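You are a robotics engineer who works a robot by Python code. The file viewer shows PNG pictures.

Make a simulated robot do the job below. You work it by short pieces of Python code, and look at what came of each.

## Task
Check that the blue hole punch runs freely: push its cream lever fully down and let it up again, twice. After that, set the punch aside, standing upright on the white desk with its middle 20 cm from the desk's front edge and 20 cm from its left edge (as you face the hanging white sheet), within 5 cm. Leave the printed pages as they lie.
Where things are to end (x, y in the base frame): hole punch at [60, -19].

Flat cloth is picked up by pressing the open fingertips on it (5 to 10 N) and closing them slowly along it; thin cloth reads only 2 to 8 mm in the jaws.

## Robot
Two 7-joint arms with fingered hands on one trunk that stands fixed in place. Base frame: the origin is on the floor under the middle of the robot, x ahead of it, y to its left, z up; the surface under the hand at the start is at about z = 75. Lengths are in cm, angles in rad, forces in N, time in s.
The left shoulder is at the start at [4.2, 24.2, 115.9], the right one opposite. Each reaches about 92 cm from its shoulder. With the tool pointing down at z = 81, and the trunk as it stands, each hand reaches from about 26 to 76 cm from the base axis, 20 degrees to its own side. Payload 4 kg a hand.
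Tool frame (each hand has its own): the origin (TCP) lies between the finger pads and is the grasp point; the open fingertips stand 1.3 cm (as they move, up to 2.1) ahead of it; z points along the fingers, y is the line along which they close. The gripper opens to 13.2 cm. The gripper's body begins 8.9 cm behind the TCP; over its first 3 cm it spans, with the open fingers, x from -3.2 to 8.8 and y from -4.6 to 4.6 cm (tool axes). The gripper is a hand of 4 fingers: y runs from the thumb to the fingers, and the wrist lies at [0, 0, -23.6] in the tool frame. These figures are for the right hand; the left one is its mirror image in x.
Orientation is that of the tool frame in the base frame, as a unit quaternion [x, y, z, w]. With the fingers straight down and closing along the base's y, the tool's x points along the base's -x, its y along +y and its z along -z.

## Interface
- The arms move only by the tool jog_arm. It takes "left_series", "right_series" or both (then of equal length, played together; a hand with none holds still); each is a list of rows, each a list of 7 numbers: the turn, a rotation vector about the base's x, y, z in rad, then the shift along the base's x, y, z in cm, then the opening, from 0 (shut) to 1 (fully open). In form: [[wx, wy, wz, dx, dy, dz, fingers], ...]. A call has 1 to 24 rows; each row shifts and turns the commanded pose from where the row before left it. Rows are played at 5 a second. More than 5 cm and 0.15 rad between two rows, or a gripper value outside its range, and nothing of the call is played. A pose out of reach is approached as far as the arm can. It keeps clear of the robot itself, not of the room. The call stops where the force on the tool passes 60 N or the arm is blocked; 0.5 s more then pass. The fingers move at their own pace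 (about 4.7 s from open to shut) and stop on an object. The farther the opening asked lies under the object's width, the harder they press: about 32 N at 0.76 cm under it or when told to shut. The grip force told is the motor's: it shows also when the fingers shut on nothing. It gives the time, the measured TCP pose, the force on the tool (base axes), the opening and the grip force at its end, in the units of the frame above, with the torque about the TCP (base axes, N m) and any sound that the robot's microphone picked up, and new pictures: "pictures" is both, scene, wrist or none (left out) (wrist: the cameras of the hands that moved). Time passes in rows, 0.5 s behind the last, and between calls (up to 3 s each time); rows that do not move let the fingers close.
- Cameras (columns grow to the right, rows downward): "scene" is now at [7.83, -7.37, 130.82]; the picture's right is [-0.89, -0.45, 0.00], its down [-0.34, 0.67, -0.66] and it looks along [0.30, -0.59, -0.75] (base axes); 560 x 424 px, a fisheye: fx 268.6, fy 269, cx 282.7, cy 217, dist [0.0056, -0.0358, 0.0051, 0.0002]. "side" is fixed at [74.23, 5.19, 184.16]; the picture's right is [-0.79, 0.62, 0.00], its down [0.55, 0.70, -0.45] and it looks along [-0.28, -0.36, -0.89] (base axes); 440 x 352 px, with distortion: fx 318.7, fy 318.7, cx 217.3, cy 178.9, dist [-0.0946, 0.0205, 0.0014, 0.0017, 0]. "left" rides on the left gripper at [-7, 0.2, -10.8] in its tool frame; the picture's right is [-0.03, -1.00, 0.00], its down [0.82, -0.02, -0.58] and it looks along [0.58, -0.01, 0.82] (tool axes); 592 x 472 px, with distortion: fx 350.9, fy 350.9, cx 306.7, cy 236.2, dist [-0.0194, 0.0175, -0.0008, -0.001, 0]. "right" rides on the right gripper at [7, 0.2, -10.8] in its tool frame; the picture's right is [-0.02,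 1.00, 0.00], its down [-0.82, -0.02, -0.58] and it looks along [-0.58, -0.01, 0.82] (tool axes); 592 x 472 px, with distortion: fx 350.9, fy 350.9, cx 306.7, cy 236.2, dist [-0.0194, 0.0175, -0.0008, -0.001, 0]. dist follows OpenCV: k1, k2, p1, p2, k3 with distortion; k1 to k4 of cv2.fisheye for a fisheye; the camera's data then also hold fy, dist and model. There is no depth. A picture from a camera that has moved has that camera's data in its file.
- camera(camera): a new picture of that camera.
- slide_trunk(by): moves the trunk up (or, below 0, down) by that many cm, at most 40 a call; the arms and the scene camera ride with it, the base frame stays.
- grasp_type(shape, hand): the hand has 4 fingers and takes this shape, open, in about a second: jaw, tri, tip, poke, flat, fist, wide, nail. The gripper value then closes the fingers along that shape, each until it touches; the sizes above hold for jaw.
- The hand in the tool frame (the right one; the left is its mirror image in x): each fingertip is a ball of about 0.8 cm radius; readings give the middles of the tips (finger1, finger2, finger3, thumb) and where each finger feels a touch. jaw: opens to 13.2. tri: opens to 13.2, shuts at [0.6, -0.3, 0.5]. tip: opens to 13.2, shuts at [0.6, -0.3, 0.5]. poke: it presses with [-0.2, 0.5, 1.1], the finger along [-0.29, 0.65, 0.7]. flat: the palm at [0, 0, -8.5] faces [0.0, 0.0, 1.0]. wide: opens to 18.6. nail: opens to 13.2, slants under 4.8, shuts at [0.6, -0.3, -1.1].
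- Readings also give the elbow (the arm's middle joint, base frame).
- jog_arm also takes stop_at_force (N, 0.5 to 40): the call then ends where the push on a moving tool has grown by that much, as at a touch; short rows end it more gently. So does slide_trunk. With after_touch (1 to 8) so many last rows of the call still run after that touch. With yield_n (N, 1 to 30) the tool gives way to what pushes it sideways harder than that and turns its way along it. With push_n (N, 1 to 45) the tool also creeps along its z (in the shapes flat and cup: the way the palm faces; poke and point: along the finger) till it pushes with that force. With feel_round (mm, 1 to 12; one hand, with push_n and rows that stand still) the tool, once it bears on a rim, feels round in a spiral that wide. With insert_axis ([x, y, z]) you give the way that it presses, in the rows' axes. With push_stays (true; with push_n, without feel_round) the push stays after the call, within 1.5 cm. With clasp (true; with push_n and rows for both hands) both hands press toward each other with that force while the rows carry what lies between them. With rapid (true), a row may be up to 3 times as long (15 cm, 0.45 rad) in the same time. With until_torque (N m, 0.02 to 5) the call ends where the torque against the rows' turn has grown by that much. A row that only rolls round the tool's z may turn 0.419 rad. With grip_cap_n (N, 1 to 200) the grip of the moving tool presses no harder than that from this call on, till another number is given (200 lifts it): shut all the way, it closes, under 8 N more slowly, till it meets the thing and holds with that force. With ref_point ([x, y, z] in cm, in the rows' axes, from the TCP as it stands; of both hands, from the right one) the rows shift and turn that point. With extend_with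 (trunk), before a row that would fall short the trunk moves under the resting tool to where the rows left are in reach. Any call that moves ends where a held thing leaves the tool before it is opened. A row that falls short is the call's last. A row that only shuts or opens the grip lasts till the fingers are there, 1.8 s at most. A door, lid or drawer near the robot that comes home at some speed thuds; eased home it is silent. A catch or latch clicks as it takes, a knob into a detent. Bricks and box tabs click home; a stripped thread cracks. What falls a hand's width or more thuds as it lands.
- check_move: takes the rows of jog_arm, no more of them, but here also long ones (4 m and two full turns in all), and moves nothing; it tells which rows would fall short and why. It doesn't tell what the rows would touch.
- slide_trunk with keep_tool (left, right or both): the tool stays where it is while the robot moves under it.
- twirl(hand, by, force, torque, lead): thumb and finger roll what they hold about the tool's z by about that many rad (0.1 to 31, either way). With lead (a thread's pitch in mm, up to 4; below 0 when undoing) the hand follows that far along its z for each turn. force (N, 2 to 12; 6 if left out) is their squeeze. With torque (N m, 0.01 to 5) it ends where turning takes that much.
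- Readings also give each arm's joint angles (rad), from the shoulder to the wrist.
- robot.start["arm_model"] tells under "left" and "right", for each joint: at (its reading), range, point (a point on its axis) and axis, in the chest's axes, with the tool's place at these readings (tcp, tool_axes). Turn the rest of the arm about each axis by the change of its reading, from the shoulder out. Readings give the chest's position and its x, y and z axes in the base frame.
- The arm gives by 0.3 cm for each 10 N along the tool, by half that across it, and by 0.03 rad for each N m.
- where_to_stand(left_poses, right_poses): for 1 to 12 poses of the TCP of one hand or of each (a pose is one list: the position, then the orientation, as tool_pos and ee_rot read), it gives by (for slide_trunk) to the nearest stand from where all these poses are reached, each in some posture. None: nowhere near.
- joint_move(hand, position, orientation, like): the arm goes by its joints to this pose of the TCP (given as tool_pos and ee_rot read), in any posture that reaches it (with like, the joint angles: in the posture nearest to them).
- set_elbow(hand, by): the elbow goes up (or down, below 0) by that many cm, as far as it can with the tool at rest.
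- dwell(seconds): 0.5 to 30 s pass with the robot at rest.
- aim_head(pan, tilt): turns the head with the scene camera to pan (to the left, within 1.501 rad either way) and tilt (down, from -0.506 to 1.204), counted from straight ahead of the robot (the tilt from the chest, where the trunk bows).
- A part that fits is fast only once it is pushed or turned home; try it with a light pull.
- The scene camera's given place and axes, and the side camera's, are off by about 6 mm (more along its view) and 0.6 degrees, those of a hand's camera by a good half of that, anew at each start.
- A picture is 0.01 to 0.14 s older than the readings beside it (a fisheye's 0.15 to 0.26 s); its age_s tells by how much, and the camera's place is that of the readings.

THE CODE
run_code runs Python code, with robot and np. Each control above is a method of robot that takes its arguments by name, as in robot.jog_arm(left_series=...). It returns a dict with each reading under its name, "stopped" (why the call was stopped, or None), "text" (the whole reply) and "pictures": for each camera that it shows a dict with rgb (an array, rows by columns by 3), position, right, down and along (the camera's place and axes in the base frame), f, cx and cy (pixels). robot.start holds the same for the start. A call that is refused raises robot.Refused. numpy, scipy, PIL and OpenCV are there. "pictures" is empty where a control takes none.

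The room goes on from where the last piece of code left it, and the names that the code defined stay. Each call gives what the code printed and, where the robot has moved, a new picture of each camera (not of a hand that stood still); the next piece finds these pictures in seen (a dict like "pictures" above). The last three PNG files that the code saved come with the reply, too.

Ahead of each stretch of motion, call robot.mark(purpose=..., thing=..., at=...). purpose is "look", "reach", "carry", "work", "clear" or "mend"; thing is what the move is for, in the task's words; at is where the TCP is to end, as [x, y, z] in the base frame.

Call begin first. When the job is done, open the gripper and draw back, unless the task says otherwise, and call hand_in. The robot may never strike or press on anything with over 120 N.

Request:
begin()

```text
The code runs in /workdir/runs/start0.
clock: 0.0
left_tool_pos: [39.78, -2.86, 109.54]
left_ee_rot: [0.0, 1.0, 0.0, 0.0]
left_wrist_force: [-0.2, 0.0, -0.5]
left_moment: [0.0, -0.02, 0.01]
left_grip_width: 13.17
left_grasp_force: 0.1
left_shape: jaw
left_fingertips: [[-1.83, 7.46, 0.49], [1.85, 7.43, 0.52], [1.88, -7.42, 0.48], [-1.82, -7.42, 0.49]]
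left_joint angles: [1.986, 0.23, -1.431, 1.766, -1.21, 1.71, 0.014]
left_elbow: [37.15, 29.31, 127.8]
right_tool_pos: [42.32, -49.53, 102.11]
right_ee_rot: [-0.001, 1.0, 0.001, -0.001]
right_wrist_force: [-0.3, -0.4, 0.0]
right_moment: [-0.02, -0.02, -0.02]
right_grip_width: 13.21
right_grasp_force: 0.0
right_shape: jaw
right_fingertips: [[1.73, 7.41, 0.53], [-1.81, 7.39, 0.46], [-1.73, -7.4, 0.46], [1.78, -7.38, 0.46]]
right_joint angles: [1.033, 1.335, -0.55, 1.813, -1.611, 2.004, 1.969]
right_elbow: [13.64, -58.11, 112.49]
trunk travel left (down, up): [-38.7, 36.9]
chest position: [2.26, -0.13, 115.84]
chest axes: [[0.9965, 0.0002, -0.0841], [-0.0002, 1.0, 0.0001], [0.0841, 0.0, 0.9965]]
head pan, tilt: [-1.107, 0.845]
at 0 s; pictures: scene, right, left, side
```

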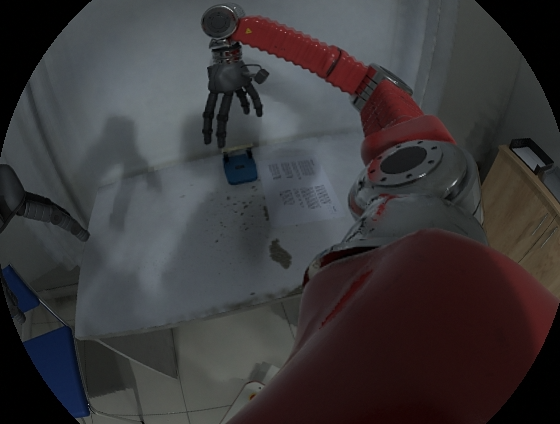

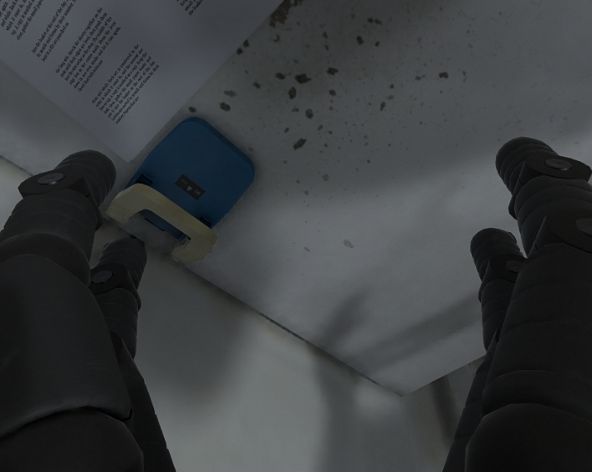

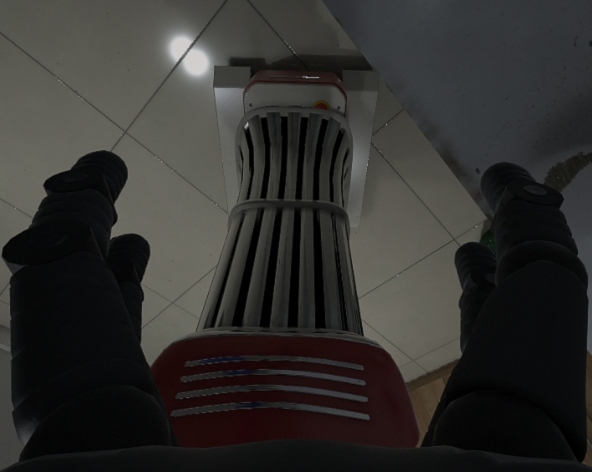

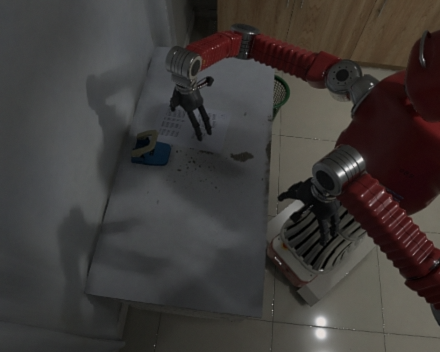

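```python
import cv2
from PIL import Image
S=robot.start
print(S.keys())
for k,p in S['pictures'].items():
    print(k,{a:b for a,b in p.items() if a!='rgb'})
print(S['arm_model'])
def crop(img,box,s,name,gain=1.0):
    x0,y0,x1,y1=box
    c=img[y0:y1,x0:x1].astype(np.float32)*gain
    c=cv2.resize(np.clip(c,0,255).astype(np.uint8),None,fx=s,fy=s,interpolation=cv2.INTER_CUBIC)
    Image.fromarray(c).save(name)
P0=S['pictures']
crop(P0['right']['rgb'],(80,100,280,290),5,'a.png',2.2)
crop(P0['scene']['rgb'],(205,130,275,200),12,'b.png',1.8)
crop(P0['side']['rgb'],(115,115,185,185),12,'c.png',2)
```

```text
dict_keys(['stopped', 'text', 'clock', 'left_tool_pos', 'left_ee_rot', 'left_wrist_force', 'left_moment', 'left_grip_width', 'left_grasp_force', 'left_shape', 'left_fingertips', 'left_joint angles', 'left_elbow', 'right_tool_pos', 'right_ee_rot', 'right_wrist_force', 'right_moment', 'right_grip_width', 'right_grasp_force', 'right_shape', 'right_fingertips', 'right_joint angles', 'right_elbow', 'trunk travel left (down, up)', 'chest position', 'chest axes', 'head pan, tilt', 'pictures', 'arm_model'])
scene {'position': array([  7.83,  -7.37, 130.82]), 'right': array([-8.940e-01, -4.481e-01,  7.000e-04]), 'down': array([-0.3357,  0.6687, -0.6634]), 'along': array([ 0.2968, -0.5933, -0.7482]), 'f': 268.6, 'cx': 282.7, 'cy': 217.0, 'fy': 269.0, 'dist': array([ 0.0056, -0.0358,  0.0051,  0.0002]), 'model': 'fisheye', 'age_s': 0.242}
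right {'position': array([ 35.29, -49.43, 112.84]), 'right': array([ 0.0245,  0.9997, -0.0012]), 'down': array([ 0.8169, -0.0194,  0.5765]), 'along': array([ 0.5763, -0.0151, -0.8171]), 'f': 350.9, 'cx': 306.7, 'cy': 236.2, 'fy': 350.9, 'dist': array([-0.0194,  0.0175, -0.0008, -0.001 ,  0.    ]), 'model': 'radial', 'age_s': 0.042}
left {'position': array([ 46.72,  -2.65, 120.41]), 'right': array([ 2.570e-02, -9.997e-01,  1.000e-04]), 'down': array([-0.816 , -0.0209,  0.5776]), 'along': array([-0.5774, -0.015 , -0.8163]), 'f': 350.9, 'cx': 306.7, 'cy': 236.2, 'fy': 350.9, 'dist': array([-0.0194,  0.0175, -0.0008, -0.001 ,  0.    ]), 'model': 'radial', 'age_s': 0.046}
side {'position': array([ 74.23,   5.19, 184.16]), 'right': array([-0.7876,  0.6162,  0.    ]), 'down': array([ 0.5497,  0.7025, -0.452 ]), 'along': array([-0.2785, -0.356 , -0.892 ]), 'f': 318.7, 'cx': 217.3, 'cy': 178.9, 'fy': 318.7, 'dist': array([-0.0946,  0.0205,  0.0014,  0.0017,  0.    ]), 'model': 'radial', 'age_s': 0.04}
{'left': {'at': [1.98566, 0.23021, -1.43187, 1.76558, -1.20934, 1.71077, 0.01326], 'range': [[-1.15192, 2.96706], [-0.40143, 2.56563], [-2.56563, 2.56563], [0.03491, 2.51327], [-2.86234, 2.86234], [-2.00713, 2.00713], [-3.00197, 3.00197]], 'point': [[1.89, 17.05, 0.14], [1.89, 24.25, 0.14], [11.34, 26.67, 4.31], [33.85, 29.34, 14.72], [36.38, 19.11, 17.48], [35.84, -2.86, 20.53], [36.3, -2.86, 15.05]], 'axis': [[0.0, -1.0, 0.0001], [-0.4038, 0.0001, 0.9148], [-0.8907, -0.2282, -0.3932], [0.4288, -0.1349, -0.8933], [0.0245, 0.9902, -0.1377], [0.9964, -0.013, 0.0843], [-0.0843, -0.0001, 0.9964]], 'slides': [False, False, False, False, False, False, False], 'tcp': [37.83, -2.86, -3.02], 'tool_axes': [[-0.9964, -0.0002, -0.0843], [-0.0003, 1.0, 0.0001], [0.0843, 0.0001, -0.9964]]}, 'right':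 {'at': [1.03271, 1.33553, -0.54943, 1.81392, -1.61059, 2.00294, 1.96873], 'range': [[-1.15192, 2.96706], [-0.40143, 2.56563], [-2.56563, 2.56563], [0.03491, 2.51327], [-2.86234, 2.86234], [-2.00713, 2.00713], [-3.00197, 3.00197]], 'point': [[1.89, -17.04, 0.15], [1.89, -24.23, 0.15], [4.02, -34.55, -1.12], [11.67, -58.24, -2.61], [21.26, -57.38, 2.47], [38.99, -49.56, 13.29], [39.45, -49.56, 7.81]], 'axis': [[0.0, -1.0, 0.0001], [-0.5119, 0.0, -0.8591], [0.2003, -0.9725, -0.1193], [-0.4451, -0.1988, 0.8732], [0.7989, 0.3523, 0.4874], [-0.3865, 0.9217, -0.0328], [0.0839, -0.0003, -0.9965]], 'slides': [False, False, False, False, False, False, False], 'tcp': [40.98, -49.57, -10.26], 'tool_axes': [[-0.9965, -0.0004, -0.0839], [-0.0003, 1.0, -0.0003], [0.0839, -0.0003, -0.9965]]}}
at 0 s; pictures: a.png, b.png, c.png
```

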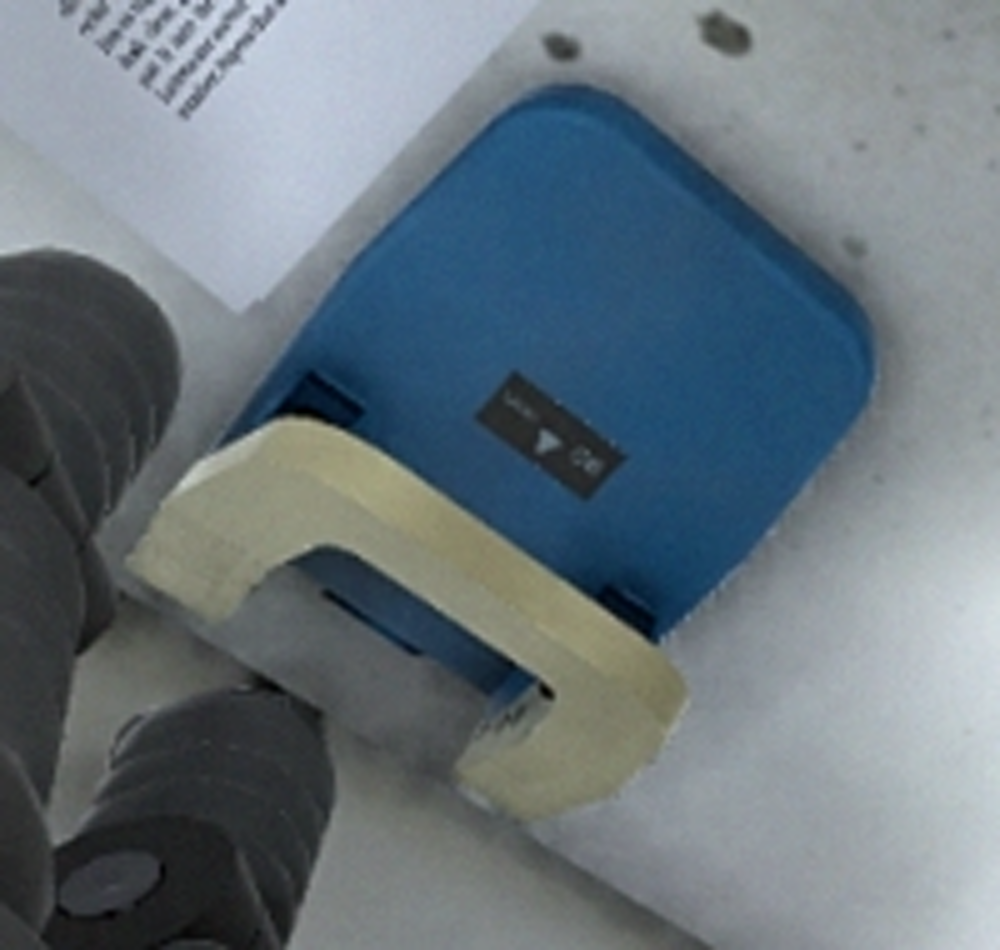

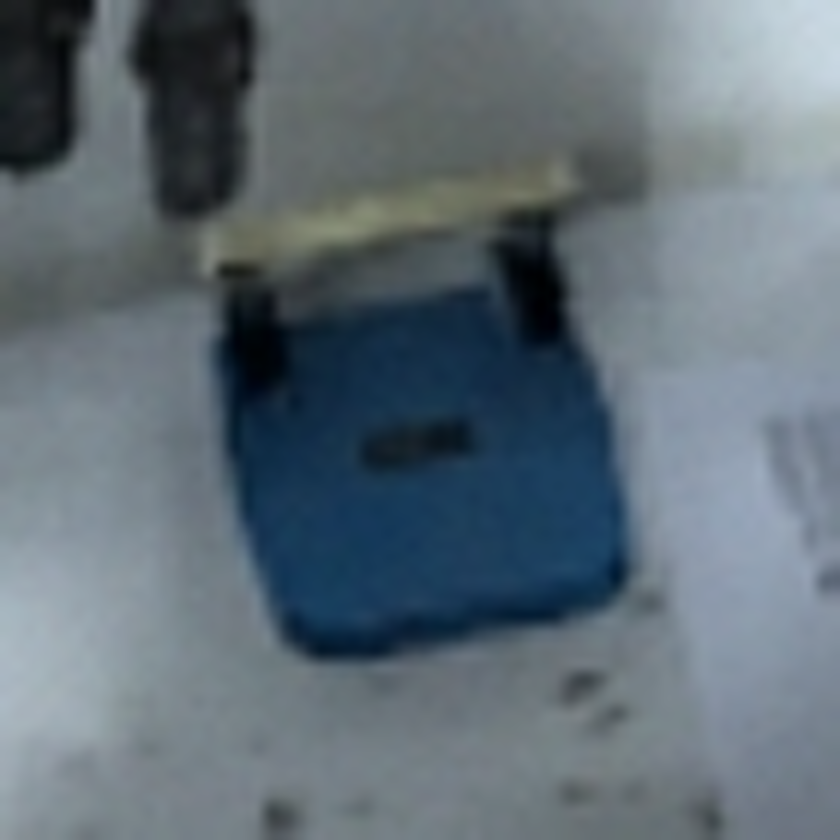

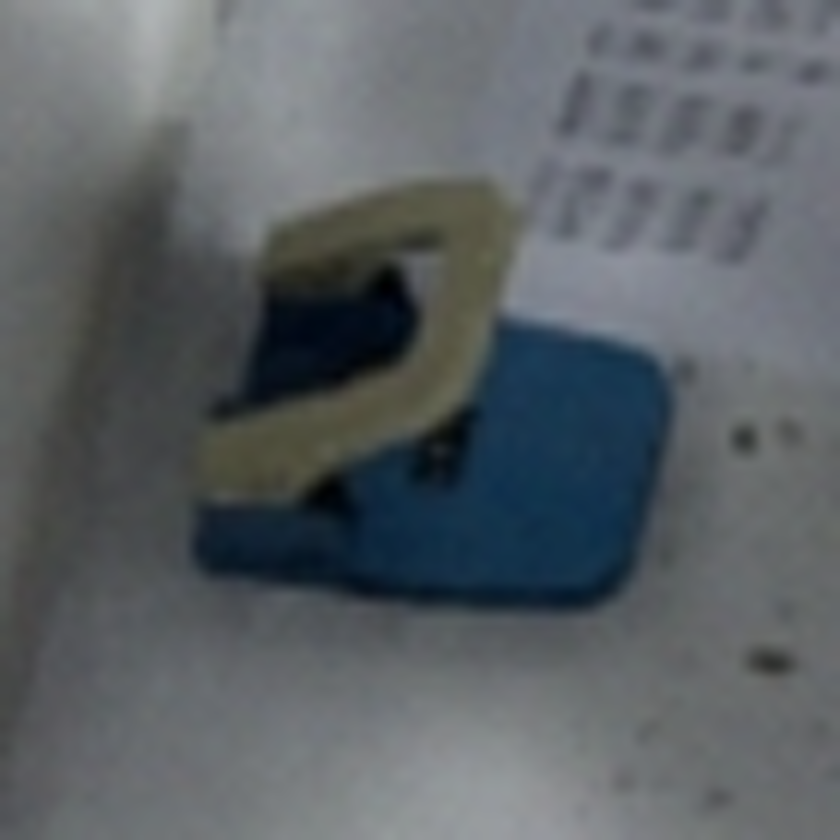

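```python
def avg(cam,n=8):
    ims=[]
    for i in range(n):
        r=robot.camera(camera=cam)
        p=r['pictures'][cam]
        ims.append(p['rgb'].astype(np.float32))
    p=dict(p); p['rgb']=np.mean(ims,0)
    return p
A={c:avg(c) for c in ['right','scene','side']}
def ray(p,u,v):
    K=np.array([[p['f'],0,p['cx']],[0,p.get('fy',p['f']),p['cy']],[0,0,1.]])
    pt=np.array([[[u,v]]],dtype=np.float64)
    if p.get('model')=='fisheye':
        n=cv2.fisheye.undistortPoints(pt,K,np.array(p['dist'],float))[0,0]
    else:
        n=cv2.undistortPoints(pt,K,np.array(p['dist'],float))[0,0]
    d=n[0]*np.array(p['right'])+n[1]*np.array(p['down'])+np.array(p['along'])
    return np.array(p['position'],float),d/np.linalg.norm(d)
def proj(p,X):
    X=np.atleast_2d(np.array(X,float))-p['position']
    C=np.stack([X@p['right'],X@p['down'],X@p['along']],1)
    K=np.array([[p['f'],0,p['cx']],[0,p.get('fy',p['f']),p['cy']],[0,0,1.]])
    if p.get('model')=='fisheye':
        uv=cv2.fisheye.projectPoints(C[None],np.zeros(3),np.zeros(3),K,np.array(p['dist'],float))[0][0]
    else:
        uv=cv2.projectPoints(C,np.zeros(3),np.zeros(3),K,np.array(p['dist'],float))[0][:,0]
    return uv
def onz(p,u,v,z):
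    o,d=ray(p,u,v); return o+d*(z-o[2])/d[2]
def tri(obs):
    M=np.zeros((3,3));b=np.zeros(3);rs=[]
    for p,u,v in obs:
        o,d=ray(p,u,v);Q=np.eye(3)-np.outer(d,d);M+=Q;b+=Q@o;rs.append((o,Q))
    X=np.linalg.solve(M,b)
    return X,[round(float(np.linalg.norm(Q@(X-o))),2) for o,Q in rs]
def gcrop(img,box,s,name,gain=1.0,step=10,gamma=1.0,pts=None):
    x0,y0,x1,y1=box
    c=(img[y0:y1,x0:x1].astype(np.float32)*gain/255).clip(0,1)**gamma*255
    c=cv2.resize(c,None,fx=s,fy=s,interpolation=cv2.INTER_CUBIC).clip(0,255).astype(np.uint8).copy()
    for x in range((x0//step+1)*step,x1,step):
        X=int((x-x0+.5)*s);cv2.line(c,(X,0),(X,8),(255,255,0),1);cv2.putText(c,str(x),(X-12,20),0,.4,(255,255,0),1)
    for y in range((y0//step+1)*step,y1,step):
        Y=int((y-y0+.5)*s);cv2.line(c,(0,Y),(8,Y),(255,255,0),1);cv2.putText(c,str(y),(10,Y+4),0,.4,(255,255,0),1)
    if pts is not None:
        for u,v in pts:
            cv2.circle(c,(int((u-x0+.5)*s),int((v-y0+.5)*s)),2,(255,0,0),-1)
    Image.fromarray(c).save(name)
np.set_printoptions(precision=2,suppress=True)
gcrop(A['right']['rgb'],(80,100,280,290),5,'a.png',2.2,gamma=.7)
gcrop(A['scene']['rgb'],(205,130,275,200),12,'b.png',1.8,gamma=.7)
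gcrop(A['side']['rgb'],(115,115,185,185),12,'c.png',2,gamma=.7)
print(robot.camera(camera='side')['text'])
for u,v in [(86,293),(263,317),(275,67),(153,47)]: print(onz(A['side'],u,v,75))
for u,v in [(76,338),(97,187)]: print(onz(A['scene'],u,v,75))
print(onz(A['right'],402,395,75))
print(tri([(A['side'],86,293),(A['scene'],97,187),(A['right'],402,395)]))
```

```text
taken
[100.85 -31.85  75.  ]
[59.14  9.53 75.  ]
[-18.26 -68.53  75.  ]
[  19.93 -116.47   75.  ]
[58.41  8.37 75.  ]
[100.3  -33.46  75.  ]
[100.39 -32.43  75.  ]
(array([100.72, -32.62,  74.77]), [0.7, 0.93, 0.27])
at 0 s; pictures: a.png, b.png, c.png
```

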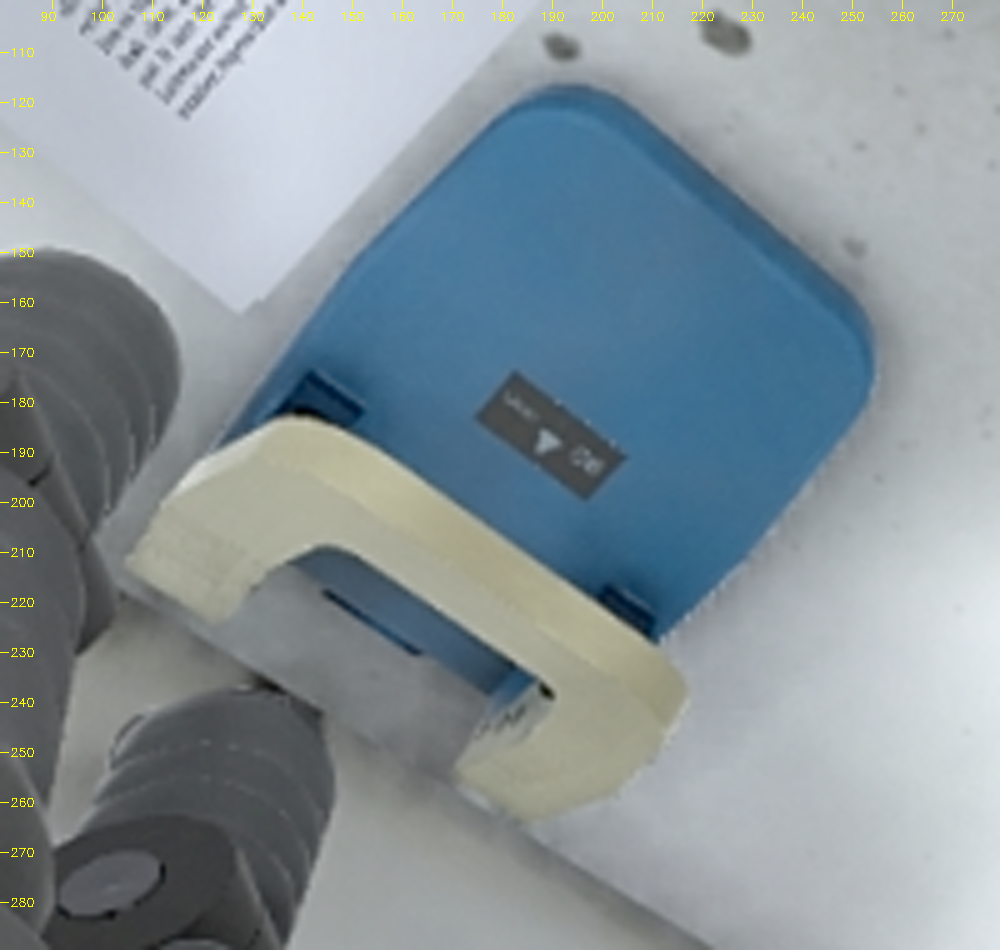

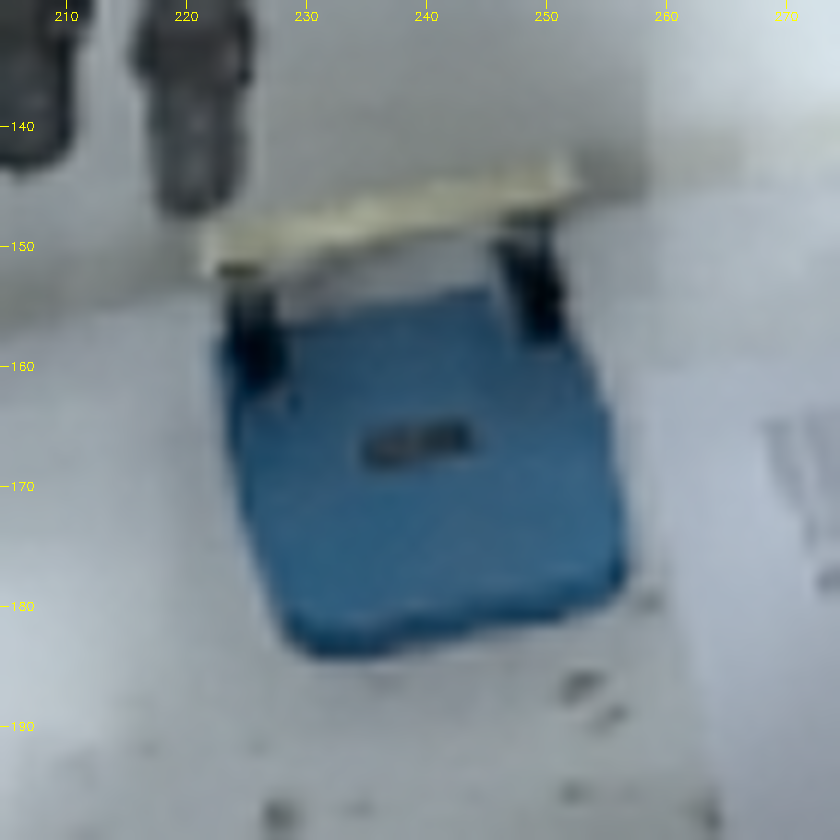

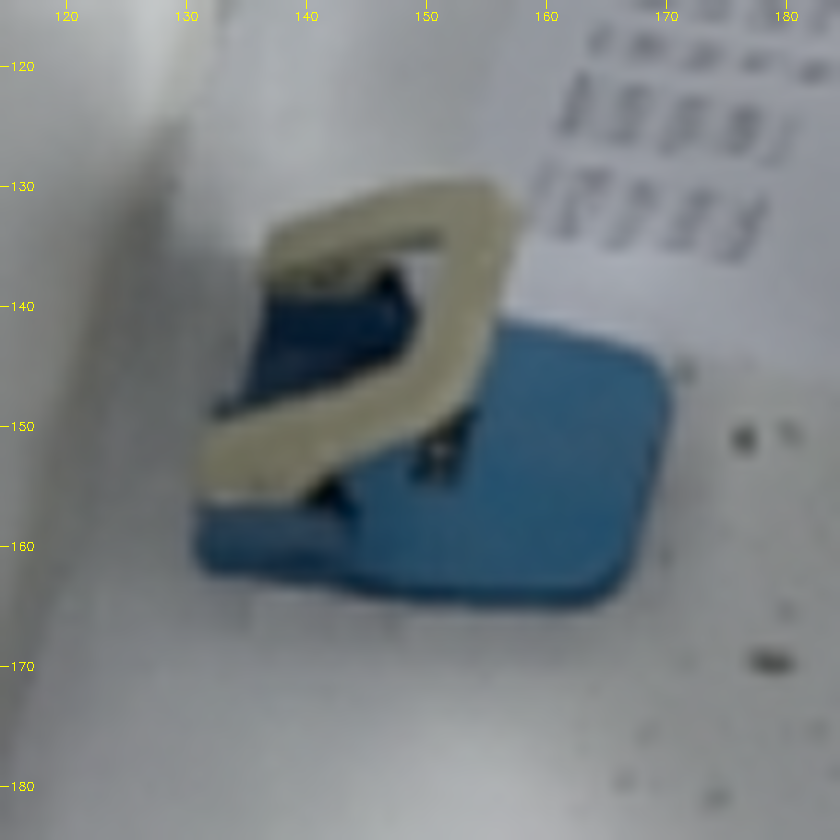

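```python
R_,Sc,Sd=A['right'],A['scene'],A['side']
def top(p,z=75,box=(25,75,-90,-30),s=16,gain=2):
    xs=np.arange(box[0],box[1],1/s);ys=np.arange(box[3],box[2],-1/s)
    X,Y=np.meshgrid(xs,ys)
    uv=proj(p,np.stack([X.ravel(),Y.ravel(),np.full(X.size,z)],1)).astype(np.float32)
    im=cv2.remap(p['rgb'].astype(np.float32),uv[:,0].reshape(X.shape),uv[:,1].reshape(X.shape),cv2.INTER_CUBIC)
    return (im*gain).clip(0,255).astype(np.uint8)
for n,p in zip('abc',[R_,Sc,Sd]): Image.fromarray(top(p)).save(n+'.png')
print('speck1',tri([(R_,191.7,109),(Sc,258.3,179.5),(Sd,171.5,145.3)]))
print('speck2',tri([(R_,224.7,106),(Sc,252.8,186.8),(Sd,176.5,151)]))
print('label',tri([(R_,189.7,186.5),(Sc,239.2,166.6),(Sd,151.2,151.3)]))
print('lever front mid', tri([(R_,175,205),(Sc,237,147),(Sd,156,140)]))
print('lever back L', tri([(R_,184,264),(Sd,131,156),(Sc,222,151)]))
print('lever back R', tri([(R_,104.5,212.5),(Sd,137,133),(Sc,250,145)]))
print('inner L', tri([(R_,190,236),(Sd,149,144)]))
print('inner R', tri([(R_,145,208.5),(Sd,151.5,134)]))
```

```text
speck1 (array([ 45.05, -62.46,  74.38]), [0.6, 0.77, 0.19])
speck2 (array([ 44.94, -58.93,  74.19]), [0.57, 0.69, 0.18])
label (array([ 53.46, -64.15,  75.84]), [0.66, 0.78, 0.18])
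lever front mid (array([ 51.04, -61.81,  85.35]), [0.09, 0.64, 0.6])
lever back L (array([ 61.47, -65.35,  79.52]), [0.96, 0.43, 1.15])
lever back R (array([ 54.21, -72.71,  79.51]), [0.83, 0.0, 0.83])
inner L (array([ 54.39, -61.17,  85.41]), [0.06, 0.06])
inner R (array([ 51.23, -64.54,  85.36]), [0.03, 0.03])
at 0 s; pictures: a.png, b.png, c.png
```

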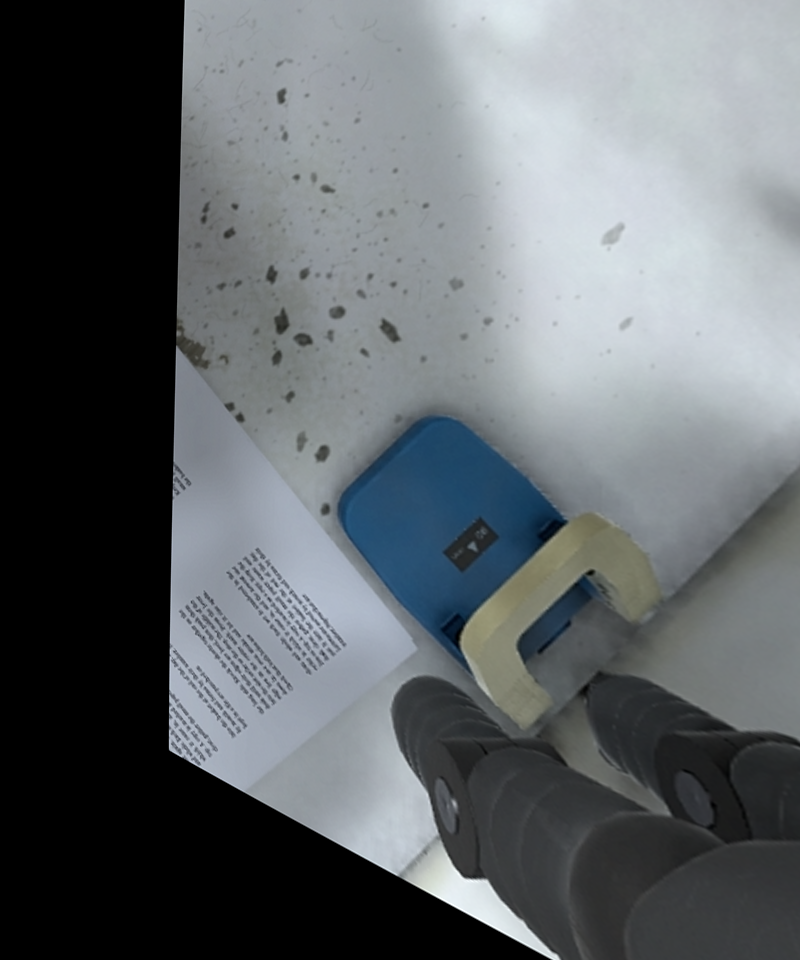

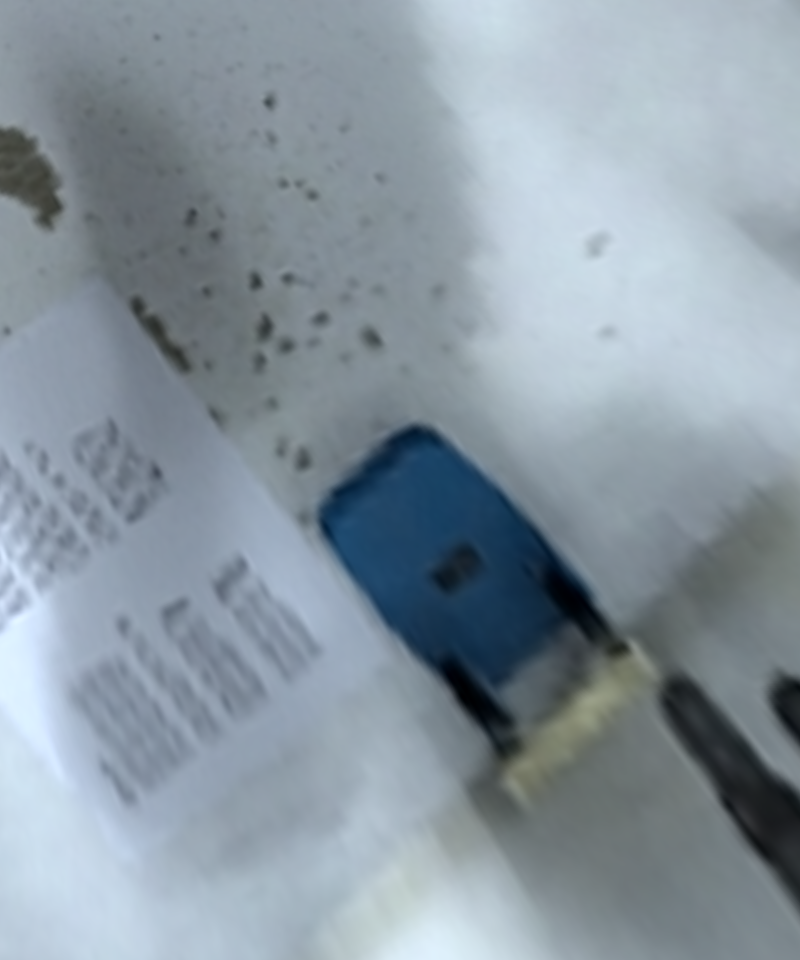

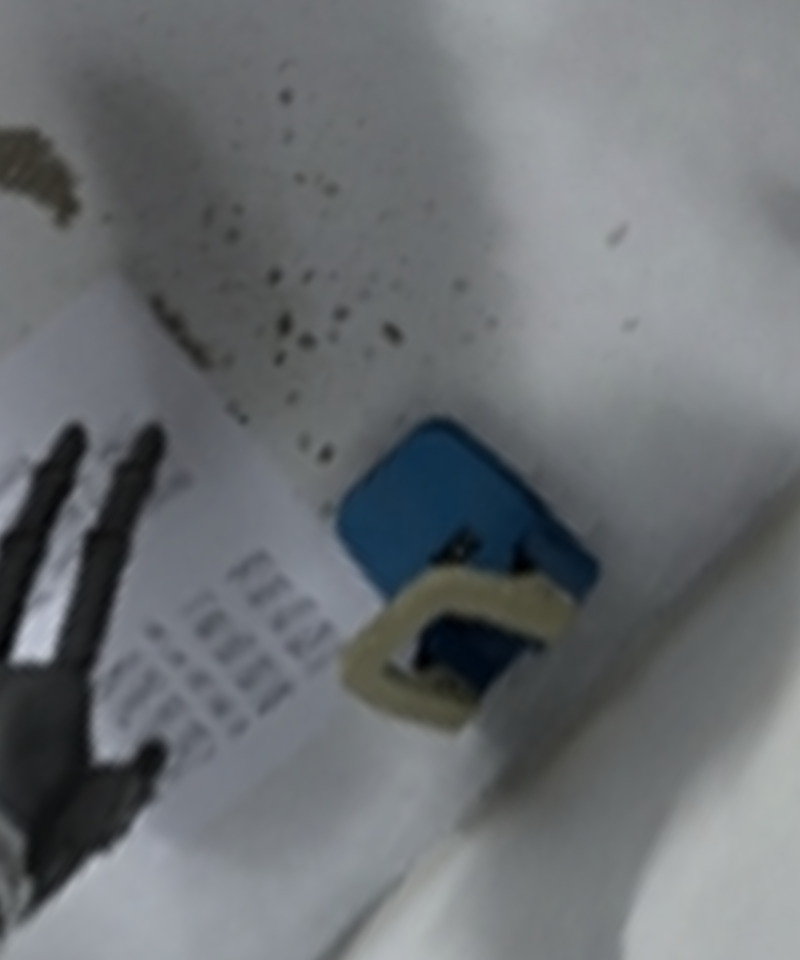

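```python
from scipy.optimize import least_squares
from scipy.spatial.transform import Rotation as Rot
def t2w(px,py): return np.array([25+px/16,-30-py/16,75])
pr=[(282,96),(327,188),(229,233),(271,274),(337,312),(390,330),(322,453),(325,509),(613,234),(626,324),(457,284),(282,321)]
ps=[(270,101),(312,195),(215,236),(256,280),(321,319),(372,338),(303,458),(305,517),(597,244),(607,333),(438,292),(265,327)]
pd=[(286,96),(331,189),(233,235),(274,276),(341,314),(393,333),(325,454),(328,511),(617,235),(630,325),(461,286),(285,324)]
W=[t2w(*a) for a in pr]+[onz(R_,402,395,75)]
def adj(p,x):
    q=dict(p);Rm=Rot.from_rotvec(x[:3]).as_matrix()
    for k in ['right','down','along']: q[k]=Rm@p[k]
    q['position']=p['position']+x[3:];return q
def fit(p,pp,extra):
    uv=np.vstack([proj(p,[t2w(*a) for a in pp]),[extra]])
    wt=np.ones((len(uv),1))/.3; wt[-1]=1/1.5
    f=lambda x:np.r_[((proj(adj(p,x),W)-uv)*wt).ravel(),x[:3]/.01,x[3:]/.6]
    r=least_squares(f,np.zeros(6));print(r.x*[100,100,100,1,1,1],r.cost);return r.x
xs=fit(Sc,ps,(97,187));xd=fit(Sd,pd,(86,293))
Sc2=adj(Sc,xs);Sd2=adj(Sd,xd)
L,_=tri([(R_,189.7,186.5),(Sc2,239.2,166.6),(Sd2,151.2,151.3)]);print(L,_)
zt=L[2]
c=[onz(R_,u,v,zt) for u,v in [(182.5,173.5),(205,190.7),(197.3,199.7),(174.3,182.3)]]
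print(c)
for a,b in[(0,1),(3,2)]: d=c[b]-c[a];print(np.degrees(np.arctan2(d[1],d[0])),np.linalg.norm(d))
a=onz(R_,207,121,75);b=onz(R_,248,157,75);d=b-a;print('front',np.degrees(np.arctan2(d[1],d[0])))
a=onz(R_,152,187,85.5);b=onz(R_,208,227,85.5);d=b-a;print('lever',np.degrees(np.arctan2(d[1],d[0])))
th=np.radians(43)
ew=np.array([np.cos(th),np.sin(th),0]);eu=np.array([-np.sin(th),np.cos(th),0]);ez=np.array([0,0,1.])
O=np.array([L[0],L[1],75])
loc=lambda X:np.array([(X-O)@eu,(X-O)@ew,X[2]-75])
wor=lambda u,w,z:O+u*eu+w*ew+z*ez
for n,o in dict(backL=[(R_,184,264),(Sd2,131,155)],backR=[(R_,104.5,212.5),(Sd2,137,133)],backLin=[(R_,170.5,253.5),(Sd2,131.5,150.5)],backRin=[(R_,123,224),(Sd2,136,137.5)],inL=[(R_,190,236),(Sd2,149,144)],inR=[(R_,145,208.5),(Sd2,151.5,134)],cheekL=[(R_,207,220),(Sd2,143.5,156),(Sc2,226.3,162)],cheekR=[(R_,147,177),(Sc2,249.3,158)]).items():
    X,e=tri(o);print(n,X,loc(X),e)
for n,(u,v) in dict(f1=(207,121),f2=(248,157),l1=(254,175),l2=(232,208),l3=(212,227),r1=(181,121),r2=(149,153),r3=(124,187),b1=(140,213),b2=(177,238),b3=(144,219),b4=(163,230)).items():
    print(n,loc(onz(R_,u,v,75)),loc(onz(R_,u,v,zt)))
for n,(u,v) in dict(bl=(131,161.5),l=(150,165),l2=(162,165),f=(168.5,155),r=(160,142)).items():
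    print('side',n,loc(onz(Sd2,u,v,75)),loc(onz(Sd2,u,v,zt)))
def onw(p,u,v,w):
    o,d=ray(p,u,v);return loc(o+d*(w-(o-O)@ew)/(d@ew))
for n,p,uv in [('R front low',R_,(180,207)),('R front top',R_,(174,214)),('R inner',R_,(168,221.5)),('Sc top',Sc2,(237,145.2)),('Sc low',Sc2,(237.5,149.2)),('Sd front',Sd2,(156.2,140)),('Sd inner',Sd2,(150.5,139))]:
    o,d=ray(p,*uv);print(n,[loc(o+d*(z-o[2])/d[2]) for z in (84,86,88)])
print('desk back edge',[loc(onz(R_,u,v,75)) for u,v in [(220,288),(300,336),(402,395),(2,157)]])
```

```text
[-0.03 -0.42  1.67  0.09 -0.21 -0.15] 6.472195614689898
[ 0.13  0.04 -0.11 -0.17 -0.18 -0.15] 2.0802038308189545
[ 53.55 -63.43  76.59] [0.04, 0.05, 0.09]
[array([ 51.9 , -63.85,  76.59]), array([ 54.13, -61.73,  76.59]), array([ 55.29, -62.87,  76.59]), array([ 52.97, -65.04,  76.59])]
43.65027927711424 3.0716707212682333
43.09052424277717 3.178617031636058
front 43.07241501485469
lever 43.78489391618054
backL [ 61.36 -64.41  80.93] [-6.04  5.05  5.93] [0.18, 0.18]
backR [ 54.22 -71.51  80.9 ] [-6.37 -5.02  5.9 ] [0.0, 0.0]
backLin [ 60.11 -65.99  80.64] [-6.34  3.06  5.64] [0.02, 0.02]
backRin [ 55.66 -69.92  80.96] [-6.18 -2.88  5.96] [0.04, 0.04]
inL [ 54.2  -61.    85.61] [ 1.34  2.13 10.61] [0.02, 0.02]
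inR [ 51.06 -64.32  85.6 ] [ 1.05 -2.43 10.6 ] [0.11, 0.11]
cheekL [ 57.37 -61.96  78.33] [-1.52  3.8   3.33] [0.37, 0.45, 0.19]
cheekR [ 51.54 -67.03  78.34] [-1.26 -3.92  3.34] [0.14, 0.14]
f1 [ 6.92 -3.05  0.  ] [ 7.58 -3.08  1.59]
f2 [6.93 2.68 0.  ] [7.59 2.4  1.59]
l1 [5.72 4.62 0.  ] [6.43 4.26 1.59]
l2 [0.33 5.63 0.  ] [1.27 5.24 1.59]
l3 [-3.78  5.61  0.  ] [-2.67  5.22  1.59]
r1 [ 4.93 -5.01  0.  ] [ 5.67 -4.96  1.59]
r2 [-0.72 -5.5   0.  ] [ 0.26 -5.43  1.59]
r3 [-6.68 -5.32  0.  ] [-5.45 -5.26  1.59]
b1 [-8.58 -2.06  0.  ] [-7.27 -2.13  1.59]
b2 [-8.53  3.42  0.  ] [-7.22  3.12  1.59]
b3 [-9.02 -1.23  0.  ] [-7.69 -1.34  1.59]
b4 [-8.75  1.41  0.  ] [-7.43  1.19  1.59]
side bl [-7.44  4.85  0.  ] [-6.8   5.68  1.59]
side l [0.51 5.24 0.  ] [1.03 6.06 1.59]
side l2 [5.22 4.51 0.  ] [5.67 5.35 1.59]
side f [ 6.73 -0.36  0.  ] [7.16 0.55 1.59]
side r [ 1.87 -5.89  0.  ] [ 2.36 -4.91  1.59]
R front low [array([ 2.19, -0.15,  9.  ]), array([ 3.61, -0.4 , 11.  ]), array([ 5.03, -0.65, 13.  ])]
R front top [array([ 1.11, -0.11,  9.  ]), array([ 2.61, -0.37, 11.  ]), array([ 4.11, -0.62, 13.  ])]
R inner [array([-0.05, -0.04,  9.  ]), array([ 1.53, -0.3 , 11.  ]), array([ 3.11, -0.56, 13.  ])]
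Sc top [array([-1.61, -0.29,  9.  ]), array([ 1.54, -0.07, 11.  ]), array([ 4.7 ,  0.14, 13.  ])]
Sc low [array([ 0.77, -0.12,  9.  ]), array([ 3.82,  0.09, 11.  ]), array([ 6.87,  0.29, 13.  ])]
Sd front [array([ 3.05, -0.98,  9.  ]), array([ 3.71,  0.28, 11.  ]), array([ 4.37,  1.53, 13.  ])]
Sd inner [array([ 0.78, -1.1 ,  9.  ]), array([ 1.49,  0.16, 11.  ]), array([ 2.2 ,  1.42, 13.  ])]
desk back edge [array([-11.71,  12.98,   0.  ]), array([-10.96,  28.91,   0.  ]), array([-9.27, 55.4 ,  0.  ]), array([-13.15, -16.96,   0.  ])]
at 0 s; pictures: none, as the robot has not moved
```

```python
th=np.radians(43.3)
ew=np.array([np.cos(th),np.sin(th),0]);eu=np.array([-np.sin(th),np.cos(th),0])
def toolR(xdir,zdir=(0,0,-1)):
    z=np.array(zdir,float);z/=np.linalg.norm(z);x=np.array(xdir,float);x=x-z*(x@z);x/=np.linalg.norm(x)
    return Rot.from_matrix(np.stack([x,np.cross(z,x),z],1))
Rp=toolR(eu)
def ease(n): 
    t=np.arange(n+1)/n; return t*t*(3-2*t)
def rows_from(Ps,Rs,gs):
    return [[*map(float,(Rs[i+1]*Rs[i].inv()).as_rotvec()),*map(float,Ps[i+1]-Ps[i]),float(gs[i])] for i in range(len(Ps)-1)]
def bez(ctrl,s):
    c=[np.array(a,float) for a in ctrl]
    while len(c)>1: c=[a*(1-s)+b*s for a,b in zip(c[:-1],c[1:])]
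    return c[0]
def path(ctrl,R0,R1,n,g):
    ss=ease(n);rv=(R1*R0.inv()).as_rotvec()
    return rows_from([bez(ctrl,s) for s in ss],[Rot.from_rotvec(rv*s)*R0 for s in ss],np.broadcast_to(g,(n,)))
p0=np.array(S['right_tool_pos']);R0=Rot.from_quat(S['right_ee_rot'])
pre=wor(0.3,0,15.0)
G=np.array([60,-19,75.])
for yaw in (0,.35,.7):
    Rg=Rot.from_rotvec([0,0,yaw])*Rp
    Ps=[p0,pre,wor(3,0,7),pre,wor(-1.6,0,6.5),wor(-1.6,0,12),G+[0,0,12],G+[0,0,6.5],G+[0,0,20]]
    r=robot.check_move(right_series=rows_from(Ps,[R0]+[Rp]*5+[Rg]*3,[0]*8));print(yaw,r['text'])
print(pre)
```

```text
0 every row is in reach
right fingertips at the last pose, as now bent (base frame): [[64.1, -12.7, 94.6], [66.5, -15.3, 94.6], [55.7, -25.4, 94.6], [53.3, -22.8, 94.6]]
0.35 every row is in reach
right fingertips at the last pose, as now bent (base frame): [[61.6, -11.6, 94.6], [64.8, -13.2, 94.6], [58.2, -26.5, 94.6], [55.0, -24.8, 94.6]]
0.7 every row is in reach
right fingertips at the last pose, as now bent (base frame): [[59.0, -11.5, 94.6], [62.5, -11.9, 94.6], [60.8, -26.6, 94.6], [57.3, -26.2, 94.6]]
[ 53.34 -63.22  90.  ]
at 0 s; pictures: scene, side
```

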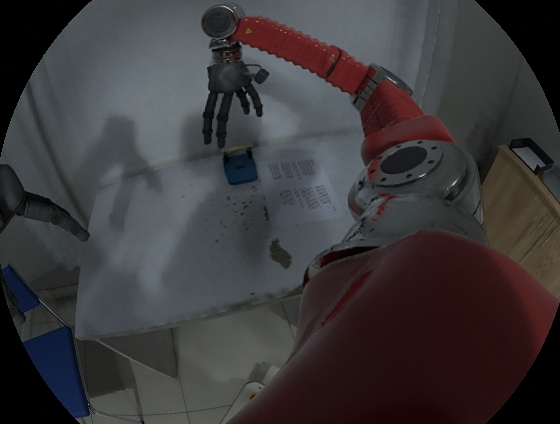

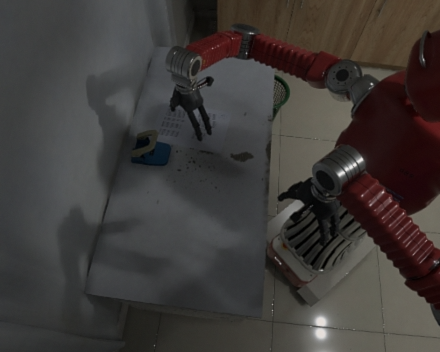

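```python
def show(r):
    print('\n'.join(l for l in r['text'].split('\n') if not l.startswith(('left_','chest axes','head','trunk'))));print('stopped',r['stopped'],'local',loc(np.array(r['right_tool_pos'])))
    F=np.array(r['right_wrist_force']);print('F uwz',F@eu,F@ew,F[2])
robot.mark(purpose='reach',thing='cream lever of the hole punch',at=[float(x) for x in pre])
r=robot.jog_arm(right_series=path([p0,pre+[0,0,7],pre],R0,Rp,21,0.0),pictures='none');show(r)
cmd=pre.copy()
B={c:avg(c,5) for c in ['right','scene','side']}
gcrop(B['right']['rgb'],(0,0,592,472),2,'a.png',2.0,step=50,gamma=.7)
gcrop(B['scene']['rgb'],(195,100,285,200),9,'b.png',1.8,gamma=.7)
gcrop(B['side']['rgb'],(95,75,195,185),8,'c.png',2,gamma=.7)
```

```text
clock: 5.5
right_tool_pos: [53.29, -63.3, 90.18]
right_ee_rot: [0.397, 0.918, -0.002, -0.001]
right_wrist_force: [-0.3, 0.8, 0.7]
right_moment: [-0.02, -0.02, 0.0]
right_grip_width: 0.0
right_grasp_force: 3.2
right_shape: jaw
right_fingertips: [[1.77, 0.49, 0.49], [-1.82, 0.6, 0.56], [-1.84, -0.59, 0.57], [1.81, -0.78, 0.58]]
right_joint angles: [1.19, 1.063, -0.787, 0.988, -1.967, 1.752, 2.187]
right_elbow: [22.21, -54.41, 109.44]
right joints allow a turn about the tool's z of: [0.873, -5.236]
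chest position: [2.27, -0.13, 115.86]
stopped None local [ 0.28 -0.1  15.18]
F uwz 0.7879637120039813 0.3303228550447378 0.7
at 5 s; pictures: scene, right, side, a.png, b.png, c.png
```

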